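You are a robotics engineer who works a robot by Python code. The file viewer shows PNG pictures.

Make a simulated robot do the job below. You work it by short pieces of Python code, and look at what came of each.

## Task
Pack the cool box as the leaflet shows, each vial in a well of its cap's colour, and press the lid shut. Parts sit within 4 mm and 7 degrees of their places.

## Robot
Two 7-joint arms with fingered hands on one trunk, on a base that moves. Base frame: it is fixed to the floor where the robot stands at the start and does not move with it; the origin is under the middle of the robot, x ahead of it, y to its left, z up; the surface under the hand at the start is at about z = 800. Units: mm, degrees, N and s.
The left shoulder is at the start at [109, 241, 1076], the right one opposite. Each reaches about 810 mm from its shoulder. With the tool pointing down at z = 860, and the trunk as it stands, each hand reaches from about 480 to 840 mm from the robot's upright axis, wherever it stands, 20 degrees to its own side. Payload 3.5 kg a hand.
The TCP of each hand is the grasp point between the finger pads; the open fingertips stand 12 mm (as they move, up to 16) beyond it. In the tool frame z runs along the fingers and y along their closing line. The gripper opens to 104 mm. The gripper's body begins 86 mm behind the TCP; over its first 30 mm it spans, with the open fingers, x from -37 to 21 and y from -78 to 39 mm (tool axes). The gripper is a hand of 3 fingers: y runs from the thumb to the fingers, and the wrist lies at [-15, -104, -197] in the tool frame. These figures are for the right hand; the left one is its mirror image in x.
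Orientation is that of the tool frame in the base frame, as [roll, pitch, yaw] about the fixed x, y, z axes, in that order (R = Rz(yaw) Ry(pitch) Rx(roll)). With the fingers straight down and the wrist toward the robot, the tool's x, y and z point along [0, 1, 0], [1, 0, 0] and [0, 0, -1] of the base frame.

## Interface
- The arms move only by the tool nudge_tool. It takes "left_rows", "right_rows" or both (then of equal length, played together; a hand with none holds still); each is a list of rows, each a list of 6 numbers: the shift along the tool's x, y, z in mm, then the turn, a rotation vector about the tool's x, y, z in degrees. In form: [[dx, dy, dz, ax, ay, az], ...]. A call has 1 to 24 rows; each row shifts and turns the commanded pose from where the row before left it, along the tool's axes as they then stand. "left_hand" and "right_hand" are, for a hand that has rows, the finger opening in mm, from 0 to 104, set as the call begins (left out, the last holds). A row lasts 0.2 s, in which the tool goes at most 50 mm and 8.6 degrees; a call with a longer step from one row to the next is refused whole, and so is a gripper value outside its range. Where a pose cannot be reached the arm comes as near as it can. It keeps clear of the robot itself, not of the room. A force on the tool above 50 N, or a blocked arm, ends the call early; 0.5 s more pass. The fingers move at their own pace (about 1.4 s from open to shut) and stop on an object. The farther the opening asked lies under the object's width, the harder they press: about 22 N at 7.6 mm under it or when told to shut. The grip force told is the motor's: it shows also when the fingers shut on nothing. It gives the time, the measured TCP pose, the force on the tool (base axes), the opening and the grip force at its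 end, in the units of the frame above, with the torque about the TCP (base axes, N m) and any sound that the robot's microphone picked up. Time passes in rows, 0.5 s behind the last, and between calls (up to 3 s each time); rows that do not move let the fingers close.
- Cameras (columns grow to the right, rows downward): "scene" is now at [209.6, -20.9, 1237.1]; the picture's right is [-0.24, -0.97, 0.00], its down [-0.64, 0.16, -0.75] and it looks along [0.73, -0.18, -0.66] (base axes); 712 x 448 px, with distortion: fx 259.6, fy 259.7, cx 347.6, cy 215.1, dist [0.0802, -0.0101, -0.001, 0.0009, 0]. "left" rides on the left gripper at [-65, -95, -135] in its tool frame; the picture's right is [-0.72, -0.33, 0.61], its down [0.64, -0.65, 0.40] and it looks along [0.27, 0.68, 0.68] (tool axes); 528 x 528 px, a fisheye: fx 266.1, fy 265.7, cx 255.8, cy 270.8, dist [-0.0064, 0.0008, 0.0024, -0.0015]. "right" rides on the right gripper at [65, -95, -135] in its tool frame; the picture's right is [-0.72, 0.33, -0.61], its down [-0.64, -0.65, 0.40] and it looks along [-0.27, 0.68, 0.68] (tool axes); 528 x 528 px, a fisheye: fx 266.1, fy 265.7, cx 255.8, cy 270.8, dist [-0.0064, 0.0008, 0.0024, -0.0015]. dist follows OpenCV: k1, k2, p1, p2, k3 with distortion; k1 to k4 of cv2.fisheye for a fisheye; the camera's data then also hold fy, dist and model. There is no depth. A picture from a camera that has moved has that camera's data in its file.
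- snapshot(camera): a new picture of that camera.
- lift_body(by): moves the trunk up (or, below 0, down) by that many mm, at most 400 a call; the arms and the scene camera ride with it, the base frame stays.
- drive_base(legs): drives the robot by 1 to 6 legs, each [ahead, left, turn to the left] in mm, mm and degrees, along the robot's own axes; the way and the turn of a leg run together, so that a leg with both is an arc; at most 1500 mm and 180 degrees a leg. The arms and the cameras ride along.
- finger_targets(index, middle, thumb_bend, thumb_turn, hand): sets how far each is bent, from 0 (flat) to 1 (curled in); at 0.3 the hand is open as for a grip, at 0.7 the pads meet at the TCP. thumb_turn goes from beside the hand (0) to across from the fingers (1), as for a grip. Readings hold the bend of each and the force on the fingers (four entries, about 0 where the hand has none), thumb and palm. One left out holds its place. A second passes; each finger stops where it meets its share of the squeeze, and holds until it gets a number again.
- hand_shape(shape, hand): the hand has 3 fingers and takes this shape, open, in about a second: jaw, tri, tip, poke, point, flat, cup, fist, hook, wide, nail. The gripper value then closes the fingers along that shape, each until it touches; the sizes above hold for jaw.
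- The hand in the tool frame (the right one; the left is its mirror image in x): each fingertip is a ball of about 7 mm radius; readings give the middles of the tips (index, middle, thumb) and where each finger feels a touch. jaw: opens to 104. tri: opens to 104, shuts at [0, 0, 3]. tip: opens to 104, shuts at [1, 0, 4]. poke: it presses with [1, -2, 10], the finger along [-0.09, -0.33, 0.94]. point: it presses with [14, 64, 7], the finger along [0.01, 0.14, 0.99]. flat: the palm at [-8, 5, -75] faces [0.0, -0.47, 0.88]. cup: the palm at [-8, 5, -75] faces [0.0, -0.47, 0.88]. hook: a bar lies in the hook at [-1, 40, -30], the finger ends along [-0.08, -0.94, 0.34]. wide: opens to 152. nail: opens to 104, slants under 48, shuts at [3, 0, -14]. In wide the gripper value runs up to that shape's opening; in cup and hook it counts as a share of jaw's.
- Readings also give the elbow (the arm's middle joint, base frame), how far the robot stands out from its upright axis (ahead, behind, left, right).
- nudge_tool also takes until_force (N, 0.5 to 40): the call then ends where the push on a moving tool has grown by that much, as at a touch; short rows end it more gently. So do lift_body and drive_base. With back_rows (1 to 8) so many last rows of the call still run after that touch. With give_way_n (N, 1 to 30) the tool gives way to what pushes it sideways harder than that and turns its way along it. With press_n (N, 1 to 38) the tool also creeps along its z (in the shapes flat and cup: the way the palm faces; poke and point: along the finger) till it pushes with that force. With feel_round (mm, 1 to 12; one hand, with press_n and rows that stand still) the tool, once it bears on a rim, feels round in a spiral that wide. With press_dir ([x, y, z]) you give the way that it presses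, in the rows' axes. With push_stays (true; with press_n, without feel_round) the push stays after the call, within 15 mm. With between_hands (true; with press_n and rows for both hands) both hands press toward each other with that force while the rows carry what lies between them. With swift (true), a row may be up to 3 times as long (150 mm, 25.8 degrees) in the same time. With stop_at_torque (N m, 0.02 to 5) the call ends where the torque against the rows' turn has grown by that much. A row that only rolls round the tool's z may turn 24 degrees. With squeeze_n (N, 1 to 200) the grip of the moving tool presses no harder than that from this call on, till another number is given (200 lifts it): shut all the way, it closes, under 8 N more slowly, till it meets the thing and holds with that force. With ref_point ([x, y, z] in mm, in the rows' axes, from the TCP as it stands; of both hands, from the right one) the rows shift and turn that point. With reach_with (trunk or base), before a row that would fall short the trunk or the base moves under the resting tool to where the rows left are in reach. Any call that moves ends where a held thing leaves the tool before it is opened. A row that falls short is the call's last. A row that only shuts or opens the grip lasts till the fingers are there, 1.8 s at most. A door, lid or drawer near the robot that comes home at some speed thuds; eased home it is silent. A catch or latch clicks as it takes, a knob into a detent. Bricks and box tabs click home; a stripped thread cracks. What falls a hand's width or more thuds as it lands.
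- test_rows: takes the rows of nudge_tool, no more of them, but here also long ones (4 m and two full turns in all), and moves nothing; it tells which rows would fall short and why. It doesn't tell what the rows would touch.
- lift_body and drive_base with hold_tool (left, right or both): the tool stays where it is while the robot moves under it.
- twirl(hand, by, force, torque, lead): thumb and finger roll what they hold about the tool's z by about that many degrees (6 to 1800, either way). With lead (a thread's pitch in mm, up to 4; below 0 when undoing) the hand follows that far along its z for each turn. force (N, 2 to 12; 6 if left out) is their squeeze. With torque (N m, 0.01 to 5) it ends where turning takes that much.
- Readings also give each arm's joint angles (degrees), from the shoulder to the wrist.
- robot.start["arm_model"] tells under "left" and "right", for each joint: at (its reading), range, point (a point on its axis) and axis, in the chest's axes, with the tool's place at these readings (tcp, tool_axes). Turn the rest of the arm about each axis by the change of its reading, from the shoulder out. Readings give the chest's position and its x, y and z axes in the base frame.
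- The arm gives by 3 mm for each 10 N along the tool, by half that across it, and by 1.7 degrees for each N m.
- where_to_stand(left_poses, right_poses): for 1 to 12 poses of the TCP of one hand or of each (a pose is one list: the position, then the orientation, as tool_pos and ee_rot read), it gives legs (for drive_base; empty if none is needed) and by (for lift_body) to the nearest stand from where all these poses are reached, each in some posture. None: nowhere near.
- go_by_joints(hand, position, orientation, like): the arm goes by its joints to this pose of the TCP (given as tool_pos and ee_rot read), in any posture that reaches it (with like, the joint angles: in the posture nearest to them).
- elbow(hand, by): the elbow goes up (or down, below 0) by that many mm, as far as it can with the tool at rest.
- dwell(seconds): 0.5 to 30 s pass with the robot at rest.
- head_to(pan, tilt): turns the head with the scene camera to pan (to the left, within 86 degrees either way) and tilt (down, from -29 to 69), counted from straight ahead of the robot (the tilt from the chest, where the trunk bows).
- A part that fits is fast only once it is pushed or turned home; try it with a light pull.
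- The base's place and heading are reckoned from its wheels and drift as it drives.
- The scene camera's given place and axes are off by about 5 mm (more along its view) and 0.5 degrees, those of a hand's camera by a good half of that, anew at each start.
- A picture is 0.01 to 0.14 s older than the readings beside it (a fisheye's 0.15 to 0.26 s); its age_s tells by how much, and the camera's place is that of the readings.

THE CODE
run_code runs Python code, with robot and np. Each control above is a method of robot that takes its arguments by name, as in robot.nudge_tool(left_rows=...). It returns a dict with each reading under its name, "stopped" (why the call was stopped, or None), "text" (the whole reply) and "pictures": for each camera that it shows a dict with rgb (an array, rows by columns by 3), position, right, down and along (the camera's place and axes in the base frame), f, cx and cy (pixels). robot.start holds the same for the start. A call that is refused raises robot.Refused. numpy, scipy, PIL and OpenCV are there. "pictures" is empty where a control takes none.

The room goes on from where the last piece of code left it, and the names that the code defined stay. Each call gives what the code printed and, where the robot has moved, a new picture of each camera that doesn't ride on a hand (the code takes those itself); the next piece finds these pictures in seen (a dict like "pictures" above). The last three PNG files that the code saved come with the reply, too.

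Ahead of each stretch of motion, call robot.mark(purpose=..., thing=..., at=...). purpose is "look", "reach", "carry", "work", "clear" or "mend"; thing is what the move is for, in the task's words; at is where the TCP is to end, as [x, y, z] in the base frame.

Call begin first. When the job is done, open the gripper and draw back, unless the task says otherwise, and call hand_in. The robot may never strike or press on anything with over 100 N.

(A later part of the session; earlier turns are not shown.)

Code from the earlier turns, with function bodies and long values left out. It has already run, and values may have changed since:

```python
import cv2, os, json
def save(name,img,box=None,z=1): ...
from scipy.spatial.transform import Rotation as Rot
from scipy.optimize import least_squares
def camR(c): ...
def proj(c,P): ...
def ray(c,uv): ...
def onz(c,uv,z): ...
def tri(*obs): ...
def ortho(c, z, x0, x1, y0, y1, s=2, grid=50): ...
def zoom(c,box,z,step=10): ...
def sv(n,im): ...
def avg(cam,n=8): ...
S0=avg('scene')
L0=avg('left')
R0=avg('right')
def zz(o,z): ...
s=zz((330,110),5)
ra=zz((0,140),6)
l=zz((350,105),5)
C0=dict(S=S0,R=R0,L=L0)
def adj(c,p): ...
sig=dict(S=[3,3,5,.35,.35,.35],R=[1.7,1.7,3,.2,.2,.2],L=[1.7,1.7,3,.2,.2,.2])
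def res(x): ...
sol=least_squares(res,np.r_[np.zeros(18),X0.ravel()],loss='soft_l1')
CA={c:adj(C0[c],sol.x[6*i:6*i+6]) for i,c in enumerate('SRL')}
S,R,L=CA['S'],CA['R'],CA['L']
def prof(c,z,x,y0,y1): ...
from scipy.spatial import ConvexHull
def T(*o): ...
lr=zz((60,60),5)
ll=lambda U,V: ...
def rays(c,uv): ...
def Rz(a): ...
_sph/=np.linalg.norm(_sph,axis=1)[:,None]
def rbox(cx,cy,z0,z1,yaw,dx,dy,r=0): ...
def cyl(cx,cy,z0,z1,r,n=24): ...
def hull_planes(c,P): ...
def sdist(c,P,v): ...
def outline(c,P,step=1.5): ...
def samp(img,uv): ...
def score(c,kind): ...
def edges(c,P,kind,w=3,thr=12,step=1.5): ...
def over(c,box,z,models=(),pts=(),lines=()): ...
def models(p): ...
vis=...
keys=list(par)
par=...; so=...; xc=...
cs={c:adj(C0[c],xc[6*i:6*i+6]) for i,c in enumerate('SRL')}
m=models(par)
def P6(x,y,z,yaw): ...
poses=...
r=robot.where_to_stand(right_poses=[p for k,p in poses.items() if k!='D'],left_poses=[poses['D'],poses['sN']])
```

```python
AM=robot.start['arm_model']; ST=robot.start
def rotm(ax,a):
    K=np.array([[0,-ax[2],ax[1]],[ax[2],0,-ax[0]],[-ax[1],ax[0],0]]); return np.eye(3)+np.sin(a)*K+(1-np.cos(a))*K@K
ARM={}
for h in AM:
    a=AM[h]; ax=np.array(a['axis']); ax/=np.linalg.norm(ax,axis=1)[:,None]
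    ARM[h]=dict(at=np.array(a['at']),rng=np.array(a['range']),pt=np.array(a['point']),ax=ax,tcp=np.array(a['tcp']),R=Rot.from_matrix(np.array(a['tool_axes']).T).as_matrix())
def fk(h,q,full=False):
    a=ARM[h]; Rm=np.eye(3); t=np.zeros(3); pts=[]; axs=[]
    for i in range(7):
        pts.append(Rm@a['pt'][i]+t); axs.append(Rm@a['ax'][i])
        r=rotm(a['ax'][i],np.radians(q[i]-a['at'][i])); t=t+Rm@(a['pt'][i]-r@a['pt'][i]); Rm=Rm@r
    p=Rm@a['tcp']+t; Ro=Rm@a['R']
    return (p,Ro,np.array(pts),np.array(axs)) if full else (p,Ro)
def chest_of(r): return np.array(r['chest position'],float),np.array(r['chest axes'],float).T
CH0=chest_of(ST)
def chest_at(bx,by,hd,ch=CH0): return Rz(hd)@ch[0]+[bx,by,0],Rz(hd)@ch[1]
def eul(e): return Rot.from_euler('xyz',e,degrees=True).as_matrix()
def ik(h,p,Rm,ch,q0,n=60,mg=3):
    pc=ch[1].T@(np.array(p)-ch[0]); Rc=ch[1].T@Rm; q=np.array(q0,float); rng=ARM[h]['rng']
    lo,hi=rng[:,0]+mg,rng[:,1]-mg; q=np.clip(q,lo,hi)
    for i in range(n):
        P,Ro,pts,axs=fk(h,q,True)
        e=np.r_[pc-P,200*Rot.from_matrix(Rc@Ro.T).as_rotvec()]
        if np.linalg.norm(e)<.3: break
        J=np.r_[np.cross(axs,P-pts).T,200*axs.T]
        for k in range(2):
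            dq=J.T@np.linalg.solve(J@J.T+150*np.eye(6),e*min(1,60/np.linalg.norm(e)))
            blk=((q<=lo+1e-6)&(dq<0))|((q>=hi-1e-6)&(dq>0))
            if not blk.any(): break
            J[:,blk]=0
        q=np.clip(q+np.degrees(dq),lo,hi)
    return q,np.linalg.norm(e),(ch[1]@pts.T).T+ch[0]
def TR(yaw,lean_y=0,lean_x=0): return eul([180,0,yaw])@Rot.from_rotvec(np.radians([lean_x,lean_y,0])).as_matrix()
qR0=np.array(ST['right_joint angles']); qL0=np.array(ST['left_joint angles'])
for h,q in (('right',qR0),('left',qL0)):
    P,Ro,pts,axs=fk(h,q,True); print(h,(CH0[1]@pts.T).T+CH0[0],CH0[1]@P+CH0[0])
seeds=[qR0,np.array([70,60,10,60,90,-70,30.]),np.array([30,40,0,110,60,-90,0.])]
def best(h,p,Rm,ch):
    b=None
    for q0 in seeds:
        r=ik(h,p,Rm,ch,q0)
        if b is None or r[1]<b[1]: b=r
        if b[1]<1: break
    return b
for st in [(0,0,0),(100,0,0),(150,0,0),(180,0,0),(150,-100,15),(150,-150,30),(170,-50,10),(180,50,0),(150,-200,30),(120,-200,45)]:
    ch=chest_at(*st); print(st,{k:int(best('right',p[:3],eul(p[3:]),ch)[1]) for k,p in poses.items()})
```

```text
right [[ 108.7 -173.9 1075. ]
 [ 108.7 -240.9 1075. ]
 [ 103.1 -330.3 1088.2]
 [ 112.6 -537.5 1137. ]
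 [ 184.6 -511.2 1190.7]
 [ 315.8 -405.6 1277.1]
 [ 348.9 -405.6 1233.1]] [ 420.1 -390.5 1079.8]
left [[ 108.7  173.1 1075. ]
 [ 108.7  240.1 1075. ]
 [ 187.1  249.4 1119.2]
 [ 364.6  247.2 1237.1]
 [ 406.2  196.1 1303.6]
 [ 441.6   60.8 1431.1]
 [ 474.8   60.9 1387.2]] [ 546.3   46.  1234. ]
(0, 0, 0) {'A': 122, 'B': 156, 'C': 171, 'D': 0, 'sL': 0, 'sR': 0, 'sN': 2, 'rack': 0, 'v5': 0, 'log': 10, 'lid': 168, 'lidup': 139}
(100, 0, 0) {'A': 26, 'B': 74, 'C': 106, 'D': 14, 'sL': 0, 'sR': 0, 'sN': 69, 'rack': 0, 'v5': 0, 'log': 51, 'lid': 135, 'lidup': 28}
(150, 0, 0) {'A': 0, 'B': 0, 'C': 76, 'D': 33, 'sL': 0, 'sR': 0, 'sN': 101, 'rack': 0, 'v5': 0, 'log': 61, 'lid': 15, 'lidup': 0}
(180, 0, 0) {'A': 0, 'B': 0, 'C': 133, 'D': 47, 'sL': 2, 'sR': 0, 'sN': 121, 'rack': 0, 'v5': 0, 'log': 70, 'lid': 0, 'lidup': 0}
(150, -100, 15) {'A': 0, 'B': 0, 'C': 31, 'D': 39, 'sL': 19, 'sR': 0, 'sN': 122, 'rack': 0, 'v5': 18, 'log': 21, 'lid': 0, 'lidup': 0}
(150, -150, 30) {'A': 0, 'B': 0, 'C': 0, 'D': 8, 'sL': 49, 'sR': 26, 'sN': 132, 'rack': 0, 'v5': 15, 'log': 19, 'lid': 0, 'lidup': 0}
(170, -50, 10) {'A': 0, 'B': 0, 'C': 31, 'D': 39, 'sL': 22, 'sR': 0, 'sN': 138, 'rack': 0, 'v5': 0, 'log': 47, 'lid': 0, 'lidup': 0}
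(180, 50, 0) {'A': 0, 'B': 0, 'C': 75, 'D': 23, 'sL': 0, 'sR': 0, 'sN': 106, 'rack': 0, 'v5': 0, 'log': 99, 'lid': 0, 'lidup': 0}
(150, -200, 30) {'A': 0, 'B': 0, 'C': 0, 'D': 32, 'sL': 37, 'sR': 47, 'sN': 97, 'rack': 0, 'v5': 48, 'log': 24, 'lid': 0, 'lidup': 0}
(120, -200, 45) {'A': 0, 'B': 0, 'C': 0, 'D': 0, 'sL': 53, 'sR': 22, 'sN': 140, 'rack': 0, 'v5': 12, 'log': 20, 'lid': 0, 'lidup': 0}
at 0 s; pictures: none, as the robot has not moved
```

```python
def RV(ax,a): return Rot.from_rotvec(np.outer(np.atleast_1d(a),ax)).as_matrix()
def dec3(M,a1,a2,a3):
    # M = R(a1,t1)R(a2,t2)R(a3,t3); two branches
    d=np.einsum('i,nij,j->n',a1,M,a3)
    c0=(a1@a2)*(a2@a3); A=a1@a3-c0; B=a1@np.cross(a2,a3); ph=np.arctan2(B,A); ac=np.arccos(np.clip((d-c0)/np.hypot(A,B),-1,1))
    out=[]
    def ang(ax,u,v):
        u=u-np.outer(u@ax,ax); v=v-np.outer(v@ax,ax); return np.arctan2(np.cross(u,v)@ax,(u*v).sum(1))
    for sg in (1,-1):
        t2=ph+sg*ac; R2=RV(a2,t2)
        t1=ang(a1,R2@a3,M@a3); t3=ang(a3,np.einsum('nji,j->ni',M,a1),np.einsum('nji,j->ni',R2,a1))
        out.append(np.degrees(np.c_[t1,t2,t3]))
    return out
def ik_all(h,p,Rm,ch,n=72):
    a=ARM[h]; pc=ch[1].T@(np.array(p,float)-ch[0]); Rc=ch[1].T@Rm
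    Sx=a['pt'][1]; W0=a['pt'][5]; G=Rc@a['R'].T; W=pc+G@(W0-a['tcp']); D=np.linalg.norm(W-Sx)
    if 'tab' not in a:
        q4=np.arange(2,144.1,.5); w=RV(a['ax'][3],np.radians(q4-a['at'][3]))@(W0-a['pt'][3])+a['pt'][3]; d=np.linalg.norm(w-Sx,axis=1); k=np.argmax(d); a['tab']=(q4[k:],d[k:])
    q4s,ds=a['tab']
    if D>ds[0] or D<ds[-1]: return np.zeros((0,7)),np.zeros(0),np.zeros((0,3)),D
    q4=np.interp(-D,-ds,q4s); R4=rotm(a['ax'][3],np.radians(q4-a['at'][3])); w=R4@(W0-a['pt'][3])+a['pt'][3]-Sx
    u=(W-Sx)/D; w/=np.linalg.norm(w); cr=np.cross(w,u); Ra=rotm(cr/(np.linalg.norm(cr)+1e-12),np.arctan2(np.linalg.norm(cr),w@u))
    M=RV(u,np.arange(n)*2*np.pi/n)@Ra; N=np.transpose(M@R4,(0,2,1))@G
    El=(M@(a['pt'][3]-Sx)+Sx)@ch[1].T+ch[0]
    Q=[];EE=[]
    for t in dec3(M,*a['ax'][:3]):
        for t2 in dec3(N,*a['ax'][4:]):
            q=np.c_[t+a['at'][:3],np.full(n,q4),t2+a['at'][4:]]; Q.append((q+180)%360-180); EE.append(El)
    Q=np.concatenate(Q); EE=np.concatenate(EE); mg=np.minimum(Q-a['rng'][:,0],a['rng'][:,1]-Q).min(1)
    return Q,mg,EE,D
def marg(h,p,Rm,ch):
    Q,mg,EE,D=ik_all(h,p,Rm,ch)
    if not len(Q): return -99
    ok=EE[:,2]>980
    return mg[ok].max() if ok.any() else -98
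Q,mg,EE,D=ik_all('right',ST['right_tool_pos'],eul(ST['right_ee_rot']),CH0); k=np.argmin(np.abs(Q-qR0).sum(1)); print(Q[k],mg.max(),D,ARM['right']['tab'][1][[0,-1]])
def chest_up(z): return np.array([0,0,z],float),np.eye(3)
poses.update(sF=P6(580,-256,902,85),rackP=P6(518,-251,910,85),lidP=P6(518,-251,965,85),wM=P6(537,-252,882,175),wGR=P6(496,-294,882,175),logP=P6(499,-249,888,175),v5=P6(386,-446,855,150))
print(list(poses))
for nm,c0,sts in (('bow',CH0,[(0,0,0),(-30,0,0),(150,0,0),(150,-60,0),(150,-120,0),(160,-100,15),(170,-200,0)]),('up1180',chest_up(1180),[(100,0,0),(200,0,0),(230,-60,0),(230,-100,15)]),('up1260',chest_up(1260),[(100,0,0),(200,0,0),(230,-60,0),(230,-100,15)])):
  for st in sts:
    ch=chest_at(*st,ch=c0); print(nm,st,' '.join('%s:%d'%(k,marg('right',p[:3],eul(p[3:]),ch)) for k,p in poses.items()))
print('leg foot',onz(cs['S'],(447,418),0),onz(cs['S'],(478,412),0))
print('wall',onz(cs['S'],(500,139),804),onz(cs['S'],(340,148),804),onz(cs['S'],(5,175),804))
print('edge',onz(cs['S'],(500,339),804),onz(cs['S'],(340,361),804),onz(cs['S'],(5,425),804))
```

```text
[ 35.6  99.3  18.  121.6  98.7 -87.1  34.1] 22.403435443964554 333.77140313496017 [582.9 234.9]
['A', 'B', 'C', 'D', 'sL', 'sR', 'sN', 'rack', 'v5', 'log', 'lid', 'lidup', 'sF', 'rackP', 'lidP', 'wM', 'wGR', 'logP']
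bow (0, 0, 0) A:-99 B:-99 C:-99 D:5 sL:46 sR:39 sN:2 rack:56 v5:35 log:-99 lid:-99 lidup:-99 sF:30 rackP:15 lidP:18 wM:47 wGR:45 logP:42
bow (-30, 0, 0) A:-99 B:-99 C:-99 D:6 sL:48 sR:39 sN:8 rack:41 v5:40 log:4 lid:-99 lidup:-99 sF:38 rackP:22 lidP:25 wM:47 wGR:45 logP:48
bow (150, 0, 0) A:35 B:26 C:-99 D:-6 sL:8 sR:22 sN:-99 rack:35 v5:18 log:-99 lid:-99 lidup:35 sF:-99 rackP:-99 lidP:-99 wM:16 wGR:12 logP:7
bow (150, -60, 0) A:38 B:32 C:-99 D:-15 sL:9 sR:14 sN:-99 rack:32 v5:5 log:-99 lid:-99 lidup:24 sF:-99 rackP:-99 lidP:-99 wM:12 wGR:6 logP:3
bow (150, -120, 0) A:35 B:30 C:-99 D:-26 sL:12 sR:8 sN:-99 rack:31 v5:-99 log:0 lid:-99 lidup:-99 sF:0 rackP:-99 lidP:-99 wM:10 wGR:2 logP:2
bow (160, -100, 15) A:46 B:52 C:-99 D:-9 sL:-99 sR:1 sN:-99 rack:15 v5:1 log:-99 lid:40 lidup:47 sF:-99 rackP:-99 lidP:-99 wM:-99 wGR:-99 logP:-99
bow (170, -200, 0) A:29 B:29 C:-99 D:-99 sL:16 sR:0 sN:-99 rack:30 v5:-99 log:-10 lid:-99 lidup:-99 sF:6 rackP:-99 lidP:1 wM:9 wGR:-99 logP:1
up1180 (100, 0, 0) A:-99 B:-99 C:-99 D:6 sL:44 sR:47 sN:2 rack:59 v5:39 log:4 lid:-99 lidup:-99 sF:29 rackP:14 lidP:13 wM:53 wGR:46 logP:42
up1180 (200, 0, 0) A:-99 B:-99 C:-99 D:0 sL:19 sR:31 sN:-99 rack:48 v5:27 log:-99 lid:-99 lidup:-99 sF:7 rackP:-99 lidP:-99 wM:28 wGR:23 logP:19
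up1180 (230, -60, 0) A:13 B:-99 C:-99 D:-10 sL:13 sR:18 sN:-99 rack:37 v5:12 log:2 lid:-99 lidup:26 sF:1 rackP:-99 lidP:-99 wM:17 wGR:11 logP:9
up1180 (230, -100, 15) A:53 B:59 C:-99 D:-8 sL:1 sR:3 sN:-99 rack:22 v5:4 log:5 lid:14 lidup:50 sF:-99 rackP:-99 lidP:-99 wM:4 wGR:-99 logP:-99
up1260 (100, 0, 0) A:-99 B:-99 C:-99 D:7 sL:51 sR:54 sN:10 rack:48 v5:41 log:15 lid:-99 lidup:-99 sF:36 rackP:21 lidP:16 wM:58 wGR:54 logP:49
up1260 (200, 0, 0) A:-99 B:-99 C:-99 D:5 sL:26 sR:38 sN:-99 rack:55 v5:36 log:5 lid:-99 lidup:-99 sF:14 rackP:2 lidP:-99 wM:36 wGR:31 logP:27
up1260 (230, -60, 0) A:-99 B:-99 C:-99 D:-6 sL:20 sR:25 sN:-99 rack:44 v5:22 log:13 lid:-99 lidup:25 sF:9 rackP:-99 lidP:-99 wM:26 wGR:20 logP:17
up1260 (230, -100, 15) A:51 B:47 C:-99 D:-7 sL:10 sR:11 sN:-99 rack:29 v5:15 log:17 lid:-99 lidup:50 sF:0 rackP:-99 lidP:-99 wM:13 wGR:8 logP:5
leg foot [ 359.8 -445.9    0. ] [ 351.  -568.6    0. ]
wall [ 944.3 -767.5  804. ] [1025.  -198.5  804. ] [1050.7  720.   804. ]
edge [ 331.  -305.7  804. ] [356.7 -48.7 804. ] [398.1 367.5 804. ]
at 0 s; pictures: none, as the robot has not moved
```

```python
def pose_of(r,h): return np.array(r[h+'_tool_pos'],float),eul(r[h+'_ee_rot'])
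def row(p0,R0_,p1,R1): return list(map(float,np.r_[R0_.T@(np.array(p1)-p0),np.degrees(Rot.from_matrix(R0_.T@R1).as_rotvec())]))
p0,Rr=pose_of(ST,'right')
for k in ('A','B','C','lid','rack','log','D','sN'):
    p=poses[k]; r=robot.test_rows(right_rows=[row(p0,Rr,p[:3],eul(p[3:]))]); print(k,r['text'])
for x in (780,810,840,870,900):
    r=robot.test_rows(right_rows=[row(p0,Rr,[x,-300,878],TR(85))]); print(x,r['text'])
```

```text
A right hand would fall short: row 1 (row 1: joint 2 at its end (1 is at the shoulder); short by 151.0 mm and 27.0 degrees; no clear posture reaches the last pose from here; it does with the base 200.0 mm ahead and 0.0 to the left; with reach_with the robot looks for a place from which the rows are in reach)
right fingertips at the last pose, as now bent (base frame): [[815.0, -144.0, 875.0], [832.0, -144.0, 874.0], [812.0, -261.0, 876.0]]
B right hand would fall short: row 1 (row 1: joint 1, 2 at its end (1 is at the shoulder); short by 195.0 mm and 2.0 degrees; no clear posture reaches the last pose from here; it does with the base 200.0 mm ahead and 0.0 to the left; with reach_with the robot looks for a place from which the rows are in reach)
right fingertips at the last pose, as now bent (base frame): [[994.0, -311.0, 875.0], [993.0, -328.0, 874.0], [877.0, -308.0, 876.0]]
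C right hand would fall short: row 1 (row 1: joint 2 at its end (1 is at the shoulder); short by 210.0 mm and 35.0 degrees; no clear posture reaches the last pose from here; it does with the base 300.0 mm ahead and 0.0 to the left and the trunk moved by -150.0; with reach_with the robot looks for a place from which the rows are in reach)
right fingertips at the last pose, as now bent (base frame): [[865.0, -406.0, 875.0], [882.0, -407.0, 874.0], [856.0, -523.0, 876.0]]
lid right hand would fall short: row 1 (row 1: joint 1, 2 at its end (1 is at the shoulder); short by 239.0 mm and 35.0 degrees; no clear posture reaches the last pose from here; it does with the base 200.0 mm ahead and 0.0 to the left and the trunk moved by -150.0; with reach_with the robot looks for a place from which the rows are in reach)
right fingertips at the last pose, as now bent (base frame): [[833.0, 56.0, 887.0], [850.0, 56.0, 886.0], [831.0, -61.0, 888.0]]
rack every row is in reach
right fingertips at the last pose, as now bent (base frame): [[794.0, -329.0, 885.0], [794.0, -346.0, 884.0], [676.0, -329.0, 886.0]]
log right hand would fall short: row 1 (row 1: joint 4 at its end (1 is at the shoulder); short by 241.0 mm and 1.0 degrees; another posture of the arm reaches the last pose; with reach_with the robot looks for a place from which the rows are in reach)
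right fingertips at the last pose, as now bent (base frame): [[448.0, -72.0, 856.0], [449.0, -89.0, 855.0], [331.0, -74.0, 857.0]]
D right hand would fall short: row 1 (row 1: joint 2 at its end (1 is at the shoulder); short by 267.0 mm and 2.0 degrees; another posture of the arm reaches the last pose; with reach_with the robot looks for a place from which the rows are in reach)
right fingertips at the last pose, as now bent (base frame): [[492.0, 156.0, 874.0], [492.0, 139.0, 873.0], [375.0, 160.0, 875.0]]
sN every row is in reach
right fingertips at the last pose, as now bent (base frame): [[516.0, -244.0, 899.0], [515.0, -261.0, 898.0], [398.0, -240.0, 899.0]]
780 right hand would fall short: row 1 (row 1: joint 1, 2 at its end (1 is at the shoulder); short by 36.0 mm and 0.0 degrees; another posture of the arm reaches the last pose; with reach_with the robot looks for a place from which the rows are in reach)
right fingertips at the last pose, as now bent (base frame): [[839.0, -299.0, 875.0], [838.0, -316.0, 874.0], [722.0, -295.0, 876.0]]
810 right hand would fall short: row 1 (row 1: joint 1, 2 at its end (1 is at the shoulder); short by 66.0 mm and 1.0 degrees; the last pose is in reach with the trunk moved by -50.0 mm; with reach_with the robot looks for a place from which the rows are in reach)
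right fingertips at the last pose, as now bent (base frame): [[869.0, -299.0, 875.0], [868.0, -316.0, 874.0], [752.0, -295.0, 876.0]]
840 right hand would fall short: row 1 (row 1: joint 1, 2 at its end (1 is at the shoulder); short by 98.0 mm and 2.0 degrees; the last pose is in reach with the trunk moved by -150.0 mm; with reach_with the robot looks for a place from which the rows are in reach)
right fingertips at the last pose, as now bent (base frame): [[899.0, -299.0, 875.0], [898.0, -316.0, 874.0], [782.0, -295.0, 876.0]]
870 right hand would fall short: row 1 (row 1: joint 1, 2 at its end (1 is at the shoulder); short by 130.0 mm and 1.0 degrees; no clear posture reaches the last pose from here; it does with the base 100.0 mm ahead and 0.0 to the left and the trunk moved by -150.0; with reach_with the robot looks for a place from which the rows are in reach)
right fingertips at the last pose, as now bent (base frame): [[929.0, -299.0, 875.0], [928.0, -316.0, 874.0], [812.0, -295.0, 876.0]]
900 right hand would fall short: row 1 (row 1: joint 2 at its end (1 is at the shoulder); short by 163.0 mm and 1.0 degrees; no clear posture reaches the last pose from here; it does with the base 200.0 mm ahead and 0.0 to the left; with reach_with the robot looks for a place from which the rows are in reach)
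right fingertips at the last pose, as now bent (base frame): [[959.0, -299.0, 875.0], [958.0, -316.0, 874.0], [842.0, -295.0, 876.0]]
at 0 s; pictures: scene
```

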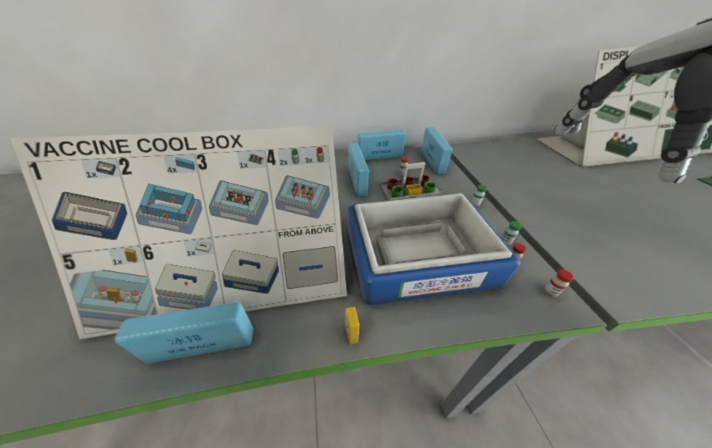

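```python
def marg2(h,p,Rm,ch):
    Q,mg,EE,D=ik_all(h,p,Rm,ch,n=36)
    if not len(Q): return -abs(D-np.clip(D,235,583))-20
    ok=EE[:,2]>980
    return min(mg[ok].max() if ok.any() else -20,(583-D))
for st in [(0,0,0),(-40,0,0),(-40,-60,0),(0,-100,0),(0,-200,0),(40,-100,0),(60,-200,0)]:
    ch=chest_at(*st); print('left',st,' '.join('%s:%d'%(k,marg2('left',poses[k][:3],eul(poses[k][3:]),ch)) for k in ('D','sN','sF','log','logP','rackP','lidP')))
out=[]
for bx in (130,160,190):
  for by in (-40,-80,-120,-160,-200):
    for hd in (-10,0,10,20):
        ch=chest_at(bx,by,hd); f=lambda k,ly=0:marg2('right',poses[k][:3],TR(poses[k][5],ly),ch)
        cA=max((min(f('A',ly),f('sL',ly)),ly) for ly in (0,10,-10))
        cC=max((min(f('C',ly),f('sR',ly)),ly) for ly in (0,10,20,-10,-20))
        v=[cA[0],cC[0],f('B'),f('sF'),f('rack')]
        out.append((min(v),(bx,by,hd),np.round(v),cA[1],cC[1],round(f('lid')),round(f('rackP'))))
out.sort(key=lambda t:-t[0])
for o in out[:12]: print(o)
```

```text
left (0, 0, 0) D:-24 sN:-8 sF:-36 log:17 logP:-133 rackP:-12 lidP:-13
left (-40, 0, 0) D:7 sN:-9 sF:-61 log:21 logP:-154 rackP:-22 lidP:-25
left (-40, -60, 0) D:6 sN:4 sF:-12 log:19 logP:-106 rackP:1 lidP:0
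left (0, -100, 0) D:-29 sN:12 sF:8 log:6 logP:-50 rackP:11 lidP:11
left (0, -200, 0) D:6 sN:28 sF:28 log:-51 logP:1 rackP:30 lidP:30
left (40, -100, 0) D:-68 sN:10 sF:10 log:1 logP:-27 rackP:11 lidP:11
left (60, -200, 0) D:-41 sN:19 sF:28 log:-101 logP:3 rackP:28 lidP:28
(np.float64(-27.68930805315574), (190, -200, -10), array([ 18., -27., -28.,  13.,  37.]), -10, -10, -120, 5)
(np.float64(-30.541439972651347), (130, -120, 0), array([ 10., -31., -30.,   5.,  37.]), -10, -20, -92, -50)
(np.float64(-30.86777654226603), (190, -160, 0), array([ 15., -31.,  42., -29.,  23.]), 10, 0, -55, -69)
(np.float64(-31.835687846769474), (190, -160, -10), array([ 12., -32.,   0.,   8.,  35.]), -10, -10, -101, -29)
(np.float64(-33.34085990028177), (190, -80, -10), array([ 12., -33.,   8., -22.,  33.]), 0, -20, -68, -76)
(np.float64(-35.334286207625155), (160, -120, 0), array([ 10., -35.,  20., -25.,  29.]), 0, -10, -65, -74)
(np.float64(-35.78159304973761), (160, -160, 0), array([ 14., -36.,  16.,   3.,  30.]), 0, -10, -82, -49)
(np.float64(-36.18311792403139), (190, -200, 0), array([ 13., -36.,  35.,   4.,  25.]), 0, 0, -75, -36)
(np.float64(-39.369127821612864), (160, -80, 0), array([  8., -37.,  22., -39.,  29.]), 0, -20, -50, -94)
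(np.float64(-39.535194878430076), (130, -160, 10), array([ 10., -40.,  29., -26.,  27.]), 0, -10, -63, -71)
(np.float64(-40.53154124755986), (190, -40, -10), array([ 10., -41.,   8., -32.,  33.]), 0, -20, -54, -90)
(np.float64(-40.65746425556517), (160, -200, 0), array([ 13., -41.,   9.,   9.,  33.]), -10, -10, -101, 0)
at 0 s; pictures: none, as the robot has not moved
```

```python
def f2(h,k,ch,dy=0,ly=0): return marg2(h,poses[k][:3],TR(poses[k][5]+dy,ly),ch)
for st in [(160,-160,0),(180,-160,0),(180,-200,10),(150,-200,15),(160,-240,10),(140,-260,15),(180,-280,0),(200,-260,0),(120,-300,20),(160,-340,5)]:
    ch=chest_at(*st); print(st,' '.join('%s:%d/%d'%(k,f2('right',k,ch),f2('right',k,ch,180)) for k in ('A','B','C','sL','sR','sF','rack','rackP')),' L:',' '.join('%s:%d/%d'%(k,f2('left',k,ch),f2('left',k,ch,180)) for k in ('A','sR','sF','sN','rackP')))
print()
poses['v1']=P6(818,-345,853,100)
for st in [(0,0,0),(40,0,0),(0,-100,0),(0,-200,0),(20,-200,0),(60,-200,0),(40,-120,0),(60,-260,0),(-40,-80,0),(-60,-100,0),(0,-120,-10),(0,-140,10)]:
    ch=chest_at(*st); print(st,' '.join('%s:%d'%(k,f2('right',k,ch)) for k in ('sN','sF','rack','rackP','v1','v5','wM','wGR','log','logP','lidP')),' L:',' '.join('%s:%d'%(k,f2('left',k,ch)) for k in ('D','sN','log')))
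```

```text
(160, -160, 0) A:20/-57 B:15/-214 C:-56/-30 sL:14/11 sR:3/11 sF:3/26 rack:30/0 rackP:-48/31  L: A:-87/-34 sR:-28/19 sF:19/6 sN:8/15 rackP:15/12
(180, -160, 0) A:39/-39 B:35/-194 C:-37/9 sL:10/10 sR:-21/7 sF:-21/28 rack:25/7 rackP:-62/31  L: A:-71/4 sR:-26/19 sF:17/8 sN:5/14 rackP:13/13
(180, -200, 10) A:51/5 B:47/-157 C:25/16 sL:4/14 sR:-63/3 sF:-39/32 rack:16/15 rackP:-70/24  L: A:-92/-50 sR:-29/15 sF:15/0 sN:6/9 rackP:12/6
(150, -200, 15) A:50/2 B:50/-166 C:10/16 sL:5/17 sR:-49/3 sF:-41/30 rack:18/11 rackP:-76/25  L: A:-139/-102 sR:-23/8 sF:11/-33 sN:6/2 rackP:10/-4
(160, -240, 10) A:44/-54 B:43/-184 C:15/13 sL:14/8 sR:-46/13 sF:5/31 rack:24/10 rackP:-26/34  L: A:-88/-61 sR:-18/22 sF:23/5 sN:7/17 rackP:16/13
(140, -260, 15) A:43/-59 B:40/-187 C:15/14 sL:15/11 sR:-44/14 sF:6/30 rack:25/10 rackP:0/35  L: A:-119/-100 sR:-21/19 sF:22/-5 sN:10/13 rackP:20/7
(180, -280, 0) A:7/-108 B:5/-218 C:4/-31 sL:27/-10 sR:0/18 sF:19/26 rack:35/-23 rackP:12/28  L: A:10/29 sR:0/18 sF:7/26 sN:-60/27 rackP:-26/32
(200, -260, 0) A:26/-80 B:27/-194 C:22/12 sL:20/-6 sR:-40/20 sF:12/30 rack:28/10 rackP:7/32  L: A:9/42 sR:-3/18 sF:8/26 sN:-47/27 rackP:0/31
(120, -300, 20) A:33/-76 B:30/-195 C:16/11 sL:19/10 sR:-38/19 sF:11/29 rack:28/8 rackP:5/35  L: A:-142/-138 sR:-19/19 sF:24/-32 sN:10/12 rackP:22/3
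(160, -340, 5) A:-32/-140 B:-33/-233 C:7/-46 sL:26/-20 sR:4/15 sF:21/21 rack:35/-41 rackP:16/24  L: A:-22/-28 sR:5/20 sF:7/23 sN:-85/28 rackP:-36/29

(0, 0, 0) sN:2 sF:30 rack:52 rackP:15 v1:-61 v5:35 wM:44 wGR:42 log:-20 logP:42 lidP:18  L: D:-24 sN:-8 log:17
(40, 0, 0) sN:-50 sF:20 rack:52 rackP:6 v1:-22 v5:29 wM:42 wGR:35 log:-48 logP:32 lidP:9  L: D:-62 sN:-8 log:13
(0, -100, 0) sN:5 sF:32 rack:51 rackP:18 v1:-47 v5:17 wM:47 wGR:38 log:16 logP:38 lidP:20  L: D:-29 sN:12 log:6
(0, -200, 0) sN:16 sF:38 rack:41 rackP:28 v1:-49 v5:5 wM:51 wGR:38 log:9 logP:40 lidP:30  L: D:6 sN:28 log:-51
(20, -200, 0) sN:13 sF:36 rack:44 rackP:23 v1:-29 v5:1 wM:45 wGR:32 log:7 logP:35 lidP:26  L: D:2 sN:25 log:-68
(60, -200, 0) sN:6 sF:27 rack:46 rackP:16 v1:29 v5:-47 wM:34 wGR:22 log:4 logP:25 lidP:18  L: D:-41 sN:19 log:-101
(40, -120, 0) sN:-22 sF:24 rack:49 rackP:11 v1:13 v5:7 wM:37 wGR:27 log:15 logP:27 lidP:13  L: D:-63 sN:14 log:-29
(60, -260, 0) sN:16 sF:33 rack:40 rackP:25 v1:19 v5:-70 wM:39 wGR:25 log:-5 logP:30 lidP:27  L: D:4 sN:8 log:-130
(-40, -80, 0) sN:12 sF:42 rack:21 rackP:26 v1:-89 v5:28 wM:45 wGR:45 log:18 logP:45 lidP:28  L: D:6 sN:8 log:16
(-60, -100, 0) sN:18 sF:43 rack:1 rackP:32 v1:-107 v5:29 wM:46 wGR:45 log:25 logP:45 lidP:34  L: D:11 sN:12 log:16
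(0, -120, -10) sN:17 sF:42 rack:17 rackP:31 v1:-90 v5:21 wM:48 wGR:49 log:14 logP:50 lidP:33  L: D:-55 sN:26 log:-47
(0, -140, 10) sN:-24 sF:24 rack:47 rackP:10 v1:13 v5:8 wM:37 wGR:27 log:15 logP:27 lidP:13  L: D:8 sN:7 log:10
at 0 s; pictures: none, as the robot has not moved
```

```python
def f3(h,k,ch,dy=0,zs=(0,110)): 
    p=poses[k]; return min(marg2(h,np.array(p[:3])+[0,0,z],TR(p[5]+dy),ch) for z in zs)
def emu(h,k,st,dy=0,dz=0):
    p=poses[k]; P=Rz(-st[2])@(np.array(p[:3],float)-[st[0],st[1],0])+[0,0,dz]
    r=robot.where_to_stand(**{h+'_poses':[[*map(float,P),180,0,float((p[5]+dy-st[2]+180)%360-180)]]}); return r['legs']==[] and r['by']==0
out=[]
for bx in (120,140,160,180):
  for by in (-180,-220,-260,-300):
    for hd in (0,5,10,15,20):
        ch=chest_at(bx,by,hd); g=lambda k,dy=0:f3('right',k,ch,dy)
        v=dict(A=g('A'),B=g('B'),C=g('C'),Cf=g('C',180),sL=g('sL'),sR=g('sR'),sRf=g('sR',180),sF=g('sF'),sFf=g('sF',180))
        sc=min(v['A'],v['B'],max(v['C'],v['Cf']),v['sL'],max(v['sR'],v['sRf']),max(v['sF'],v['sFf']))
        out.append((sc,(bx,by,hd),{k:int(x) for k,x in v.items()}))
out.sort(key=lambda t:-t[0])
for o in out[:12]: print(o[1:])
for st in [(160,-240,10),(140,-260,15)]:
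    print(st,{k+str(dy):[emu('right',k,st,dy,dz) for dz in (0,110)] for k,dy in (('A',0),('B',0),('C',0),('C',180),('sL',0),('sR',0),('sR',180),('sF',0),('sF',180))})
```

```text
((180, -300, 15), {'A': 45, 'B': 41, 'C': 35, 'Cf': 7, 'sL': 15, 'sR': -76, 'sRf': 12, 'sF': 8, 'sFf': 28})
((180, -260, 10), {'A': 41, 'B': 41, 'C': 27, 'Cf': 7, 'sL': 13, 'sR': -64, 'sRf': 12, 'sF': 5, 'sFf': 25})
((180, -300, 10), {'A': 34, 'B': 32, 'C': 33, 'Cf': 6, 'sL': 20, 'sR': -54, 'sRf': 12, 'sF': 13, 'sFf': 25})
((160, -300, 10), {'A': 16, 'B': 14, 'C': 13, 'Cf': -22, 'sL': 24, 'sR': -35, 'sRf': 11, 'sF': 15, 'sFf': 24})
((140, -300, 20), {'A': 40, 'B': 38, 'C': 25, 'Cf': 12, 'sL': 16, 'sR': -58, 'sRf': 10, 'sF': 8, 'sFf': 23})
((180, -260, 5), {'A': 26, 'B': 23, 'C': 10, 'Cf': 5, 'sL': 19, 'sR': -43, 'sRf': 11, 'sF': 10, 'sFf': 23})
((180, -300, 20), {'A': 45, 'B': 39, 'C': 36, 'Cf': 8, 'sL': 10, 'sR': -96, 'sRf': 11, 'sF': 4, 'sFf': 27})
((140, -300, 15), {'A': 19, 'B': 17, 'C': 10, 'Cf': 0, 'sL': 21, 'sR': -38, 'sRf': 12, 'sF': 13, 'sFf': 23})
((180, -300, 5), {'A': 12, 'B': 10, 'C': 14, 'Cf': -25, 'sL': 26, 'sR': -31, 'sRf': 11, 'sF': 18, 'sFf': 23})
((160, -300, 20), {'A': 43, 'B': 41, 'C': 33, 'Cf': 8, 'sL': 13, 'sR': -77, 'sRf': 10, 'sF': 6, 'sFf': 27})
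((160, -300, 15), {'A': 38, 'B': 36, 'C': 30, 'Cf': 7, 'sL': 18, 'sR': -57, 'sRf': 10, 'sF': 11, 'sFf': 25})
((160, -260, 15), {'A': 41, 'B': 42, 'C': 23, 'Cf': 9, 'sL': 11, 'sR': -64, 'sRf': 9, 'sF': 3, 'sFf': 24})
(160, -240, 10) {'A0': [False, False], 'B0': [False, False], 'C0': [False, False], 'C180': [False, False], 'sL0': [True, True], 'sR0': [False, True], 'sR180': [True, True], 'sF0': [True, True], 'sF180': [True, True]}
(140, -260, 15) {'A0': [False, False], 'B0': [False, False], 'C0': [False, False], 'C180': [False, False], 'sL0': [True, True], 'sR0': [False, True], 'sR180': [True, True], 'sF0': [True, True], 'sF180': [True, True]}
at 0 s; pictures: scene
```

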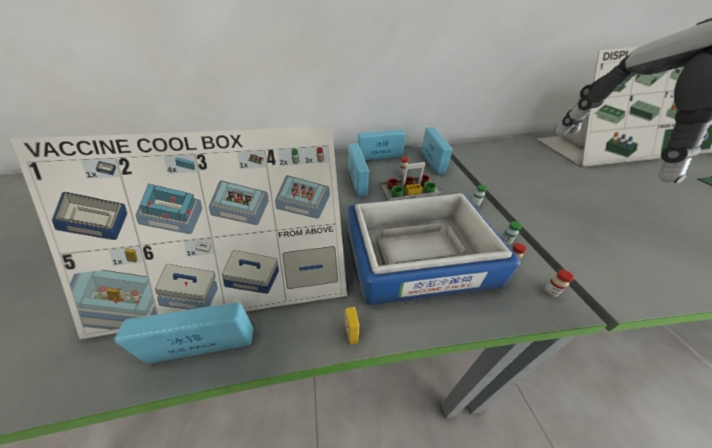

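```python
def show(h,p,Rm,ch,tag=''):
    Q,mg,EE,D=ik_all(h,p,Rm,ch)
    ok=np.where(mg>1)[0]
    print(tag,'D=%d'%D,len(ok))
    if len(ok):
        ok=ok[np.argsort(EE[ok,2])]
        for k in [ok[0],ok[np.argmax(mg[ok])],ok[-1]]: print('   ',np.round(Q[k]),np.round(EE[k]),int(mg[k]))
def emu2(h,p,Rm,st):
    P=Rz(-st[2])@(np.array(p,float)-[st[0],st[1],0]); p0,Rr=pose_of(ST,h)
    t=robot.test_rows(**{h+'_rows':[row(p0,Rr,P,Rz(-st[2])@Rm)]})['text']
    return 'ok' if 'every row' in t else ('other' if 'another posture' in t else t.split('degrees;')[1][:60])
st=(170,-250,9); ch=chest_at(*st)
for k in ('A','sL','B','sF','C'):
    for dz in (0,110):
        p=np.array(poses[k][:3])+[0,0,dz]; show('right',p,TR(poses[k][5]),ch,k+str(dz)+' '+emu2('right',p,TR(poses[k][5]),st))
sv('a.png',zoom(S0,(400,310,620,448),5))
sv('b.png',np.hstack([zoom(L0,(400,400,528,528),5),zoom(R0,(0,330,128,458),5)]))
```

```text
A0 other D=533 65
    [  76.   -9.   -3.   59. -147.  103.  125.] [ 580. -382.  958.] 12
    [104.  19. -88.  59. 113. -62. -43.] [ 617. -497. 1072.] 42
    [ 127.    8. -143.   59.   -2.   46.  109.] [ 602. -452. 1169.] 3
A110 other D=544 66
    [  91.   -8.   -3.   53. -143.  109.  131.] [ 601. -380. 1031.] 6
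    [116.  17. -89.  53. 120. -71. -42.] [ 612. -484. 1134.] 39
    [ 137.    6. -144.   53.   -0.   59.  115.] [ 582. -446. 1216.] 3
sL0 other D=301 56
    [  57.    0.  -41.  129.   52. -113.    7.] [ 529. -418.  867.] 2
    [ 69.  12. -52. 129.  62. -97.  18.] [ 574. -471.  918.] 14
    [ 167.   -4. -142.  129.  -81.  -11. -140.] [ 466. -407. 1330.] 3
sL110 other D=329 42
    [  83.    2.  -40.  123. -106.  110. -156.] [ 599. -417.  986.] 4
    [ 95.  14. -52. 123.  83. -93.  27.] [ 617. -473. 1045.] 21
    [ 168.   16. -125.  123.  152.  -22.  -12.] [ 471. -506. 1333.] 2
B0 other D=536 61
    [ 77.  -8.  -1.  57. -15. -85.  17.] [ 583. -387.  962.] 15
    [103.  20. -87.  57.  58. -69.  56.] [ 617. -500. 1070.] 42
    [ 126.    9. -143.   57.  103.  -42.   61.] [ 604. -458. 1165.] 4
B110 other D=547 63
    [ 91.  -7.  -2.  51. -13. -93.  16.] [ 603. -386. 1035.] 15
    [118.  17. -93.  51.  72. -73.  50.] [ 610. -487. 1141.] 40
    [ 136.    8. -143.   51.  118.  -52.   48.] [ 584. -451. 1212.] 3
sF0 other D=264 30
    [ 109.   21.  -88.  138. -114.  113.  -55.] [ 615. -504. 1100.] 2
    [ 114.   21.  -92.  138.   68. -108.  127.] [ 612. -504. 1122.] 6
    [ 168.   -3. -132.  138.   85.  -48.  141.] [ 459. -412. 1335.] 2
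sF110 other D=295 20
    [126.  22. -78. 131. -94. 112. -61.] [ 593. -515. 1188.] 3
    [140.  23. -91. 131.  92. -98. 119.] [ 561. -526. 1244.] 13
    [ 168.   17. -115.  131.  103.  -70.  115.] [ 468. -513. 1333.] 2
C0 ok D=558 109
    [  82.   18.    5.   44. -138.  110.  103.] [ 602. -525.  993.] 5
    [ 110.   40. -105.   44.  -43.   75.  103.] [ 588. -602. 1092.] 40
    [ 123.    7.  144.   44. -110.  -84. -114.] [ 610. -479. 1145.] 3
C110 ok D=569 90
    [  98.   21.   -4.   36. -132.  114.  108.] [ 612. -531. 1072.] 1
    [ 123.   35. -113.   36.  -35.   86.  105.] [ 588. -580. 1149.] 29
    [ 130.    8.  142.   36. -113.  -94. -103.] [ 597. -489. 1184.] 5
at 0 s; pictures: scene, a.png, b.png
```

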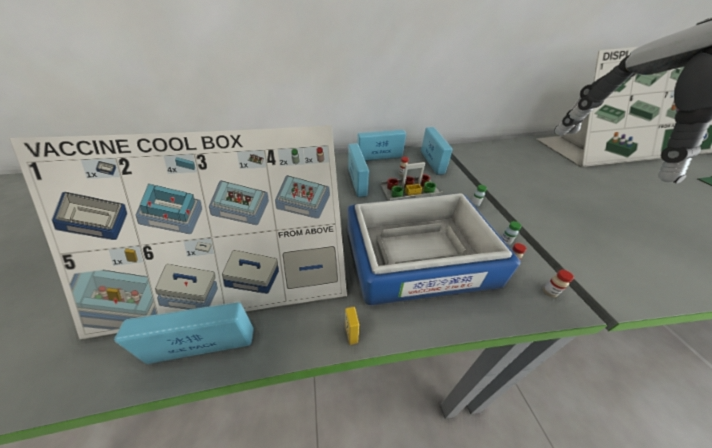

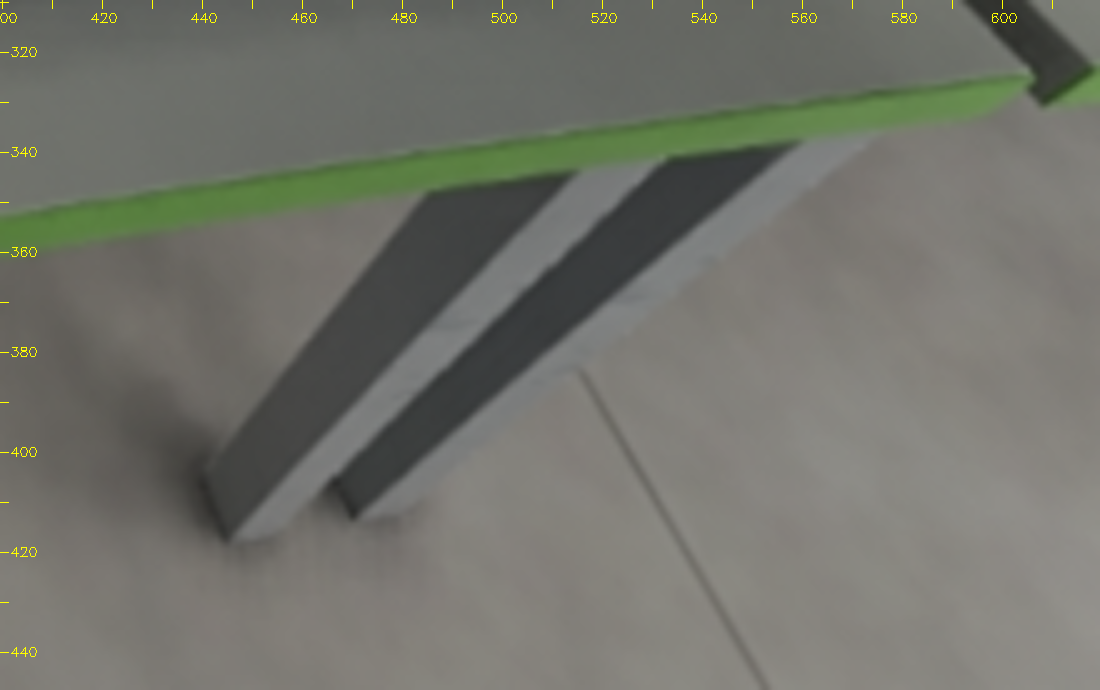

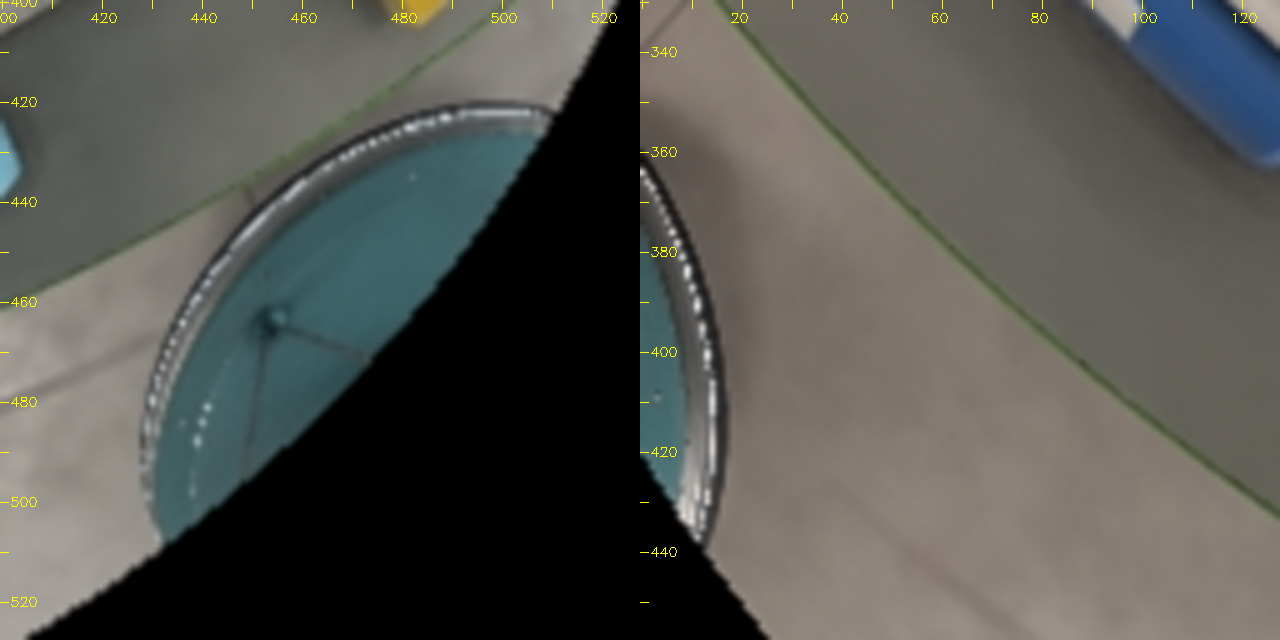

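```python
VIEWS=[dict(cam='S',c=S0,st=0),dict(cam='R',c=R0,st=0),dict(cam='L',c=L0,st=0)]
robot.mark(purpose='reach',thing='ice pack',at=[816,-202,878])
d=Rz(-5)@np.array([167,-236,0.])
r=robot.drive_base(legs=[[float(d[0]),float(d[1]),10]]); print(r['text'])
r=robot.head_to(pan=-12,tilt=52); LAST=r
S1=avg('scene',4);R1=avg('right',4);L1=avg('left',4)
sv('a.png',cv2.resize(R1['rgb'],None,fx=2,fy=2,interpolation=cv2.INTER_CUBIC)); sv('b.png',cv2.resize(L1['rgb'],None,fx=2,fy=2,interpolation=cv2.INTER_CUBIC))
def camintool(c,r,h):
    p,Rm=pose_of(r,h); return Rm.T@(np.array(c['position'])-p),np.round(camR(c)@Rm,4).tolist()
print(camintool(R0,ST,'right'),camintool(R1,r,'right'),camintool(L0,ST,'left'),camintool(L1,r,'left'),sep='\n')
```

```text
clock: 2.1
left_tool_pos: [695.0, -96.8, 1234.2]
left_ee_rot: [-180.0, 0.0, 99.8]
left_wrist_force: [-0.4, -0.2, -0.2]
left_ft_torque: [-0.03, 0.0, 0.01]
left_grip_width: 103.4
left_finger_force: 0.1
left_shape: jaw
left_bend: [0.3, 0.3, 0.3, 0.97]
left_finger forces: [0.0, 0.1, 0.1, 0.0, 0.0, 0.0]
left_fingertips: [[-5.2, 58.1, 2.4], [10.9, 58.9, 4.9], [-0.1, -59.2, 3.1]]
left_joint angles: [133.8, 5.9, -57.0, 65.3, 67.8, -115.2, 52.2]
left_elbow: [483.3, 67.0, 1238.5]
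right_tool_pos: [645.9, -547.7, 1080.3]
right_ee_rot: [179.9, 0.2, 99.9]
right_wrist_force: [-0.3, -0.8, -0.4]
right_ft_torque: [-0.02, 0.01, -0.01]
right_grip_width: 103.5
right_finger_force: 0.1
right_shape: jaw
right_bend: [0.3, 0.3, 0.3, 0.97]
right_finger forces: [0.0, 0.1, 0.0, 0.1, 0.0, 0.0]
right_fingertips: [[5.9, 57.8, 2.7], [-10.8, 58.9, 3.5], [-0.5, -59.8, 1.6]]
right_joint angles: [37.2, 99.1, 16.3, 121.8, 98.5, -87.0, 34.0]
right_elbow: [366.5, -747.5, 1137.0]
trunk travel left (down, up): [-175.0, 579.0]
robot x, y, heading: [168.4, -240.7, 9.7]
stands out: [622.0, 240.0, 324.0, 606.0]
chest position: [254.6, -221.6, 1081.8]
chest axes: [[0.9544, 0.1653, -0.2485], [-0.1707, 0.9853, -0.0003], [0.2448, 0.0427, 0.9686]]
head pan, tilt: [-13.9, 41.4]
(array([  62.7,  -93.9, -133.6]), [[-0.7186, 0.3249, -0.6148], [-0.6408, -0.6527, 0.4041], [-0.2699, 0.6844, 0.6773]])
(array([  65.3,  -93.6, -135.8]), [[-0.719, 0.3274, -0.6132], [-0.6414, -0.6525, 0.4036], [-0.2679, 0.6833, 0.6791]])
(array([ -65.7,  -95.1, -134.8]), [[-0.7197, -0.3241, 0.614], [0.6398, -0.653, 0.4052], [0.2696, 0.6845, 0.6773]])
(array([ -64.6,  -95.4, -134.7]), [[-0.7187, -0.3262, 0.6142], [0.6407, -0.6537, 0.4026], [0.2702, 0.6829, 0.6787]])
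at 3 s; pictures: scene, a.png, b.png
```

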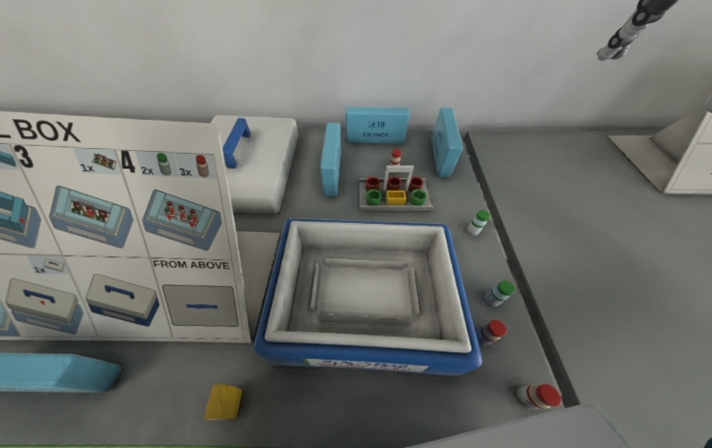

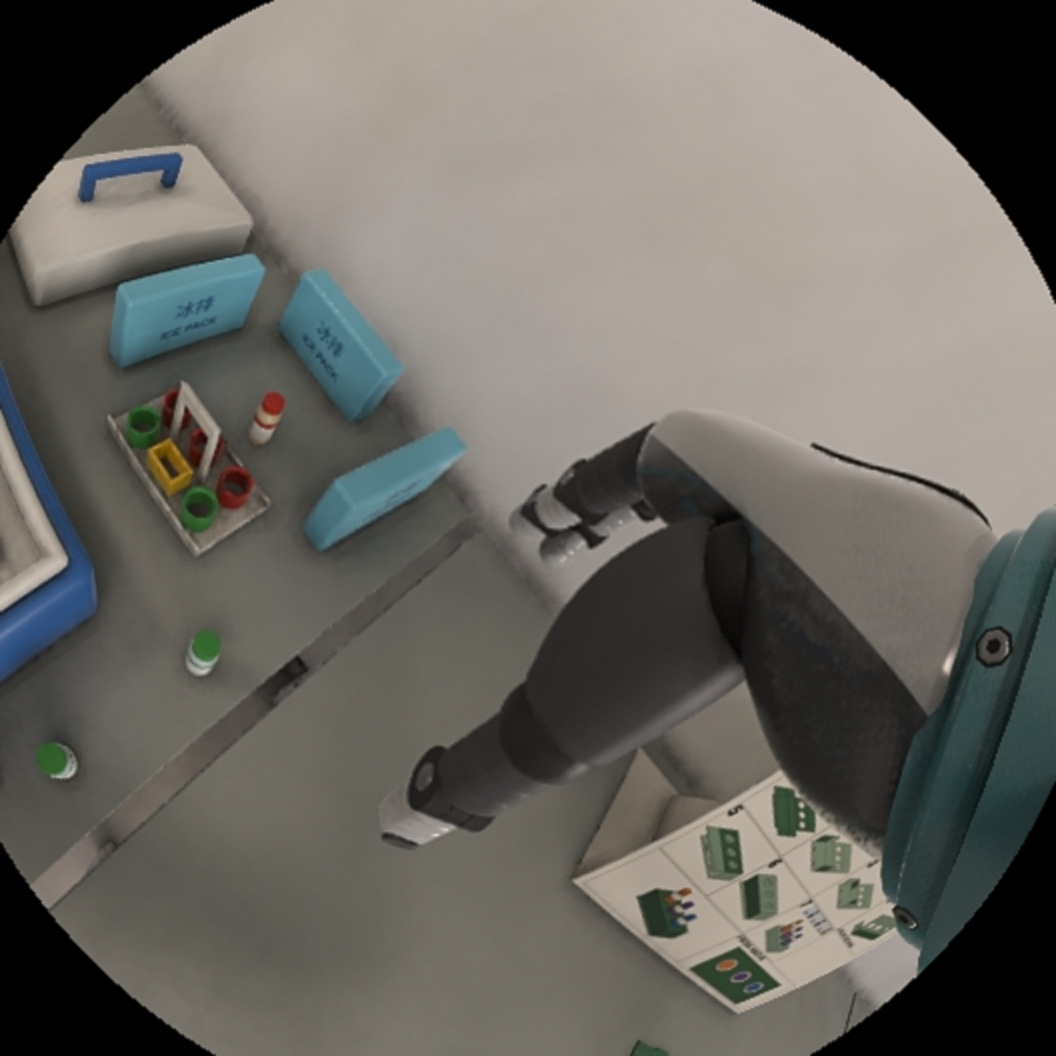

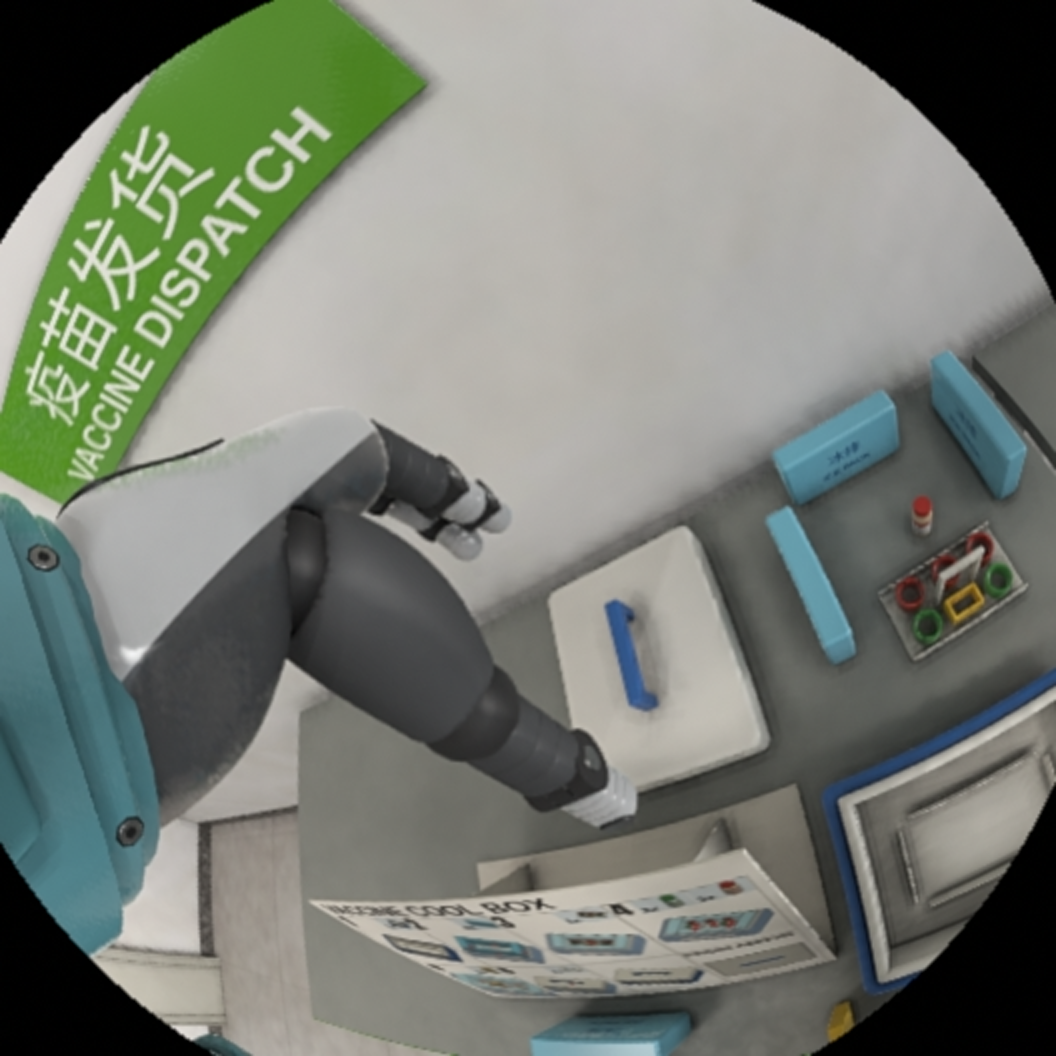

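```python
VIEWS[1]['tool']=pose_of(ST,'right'); VIEWS[2]['tool']=pose_of(ST,'left')
S1=avg('scene',10)
VIEWS+=[dict(cam='S',c=S1,st=1),dict(cam='R',c=R1,st=1,tool=pose_of(LAST,'right')),dict(cam='L',c=L1,st=1,tool=pose_of(LAST,'left'))]
sv('a.png',zoom(S1,(245,205,520,385),5))
sv('b.png',np.vstack([zoom(S1,(345,140,445,220),7),zoom(R1,(45,185,145,285),7)]))
sv('c.png',np.vstack([zoom(S1,(40,140,240,270),7),zoom(S0,(50,235,250,340),7)]))
```

```text
at 3 s; pictures: a.png, b.png, c.png
```

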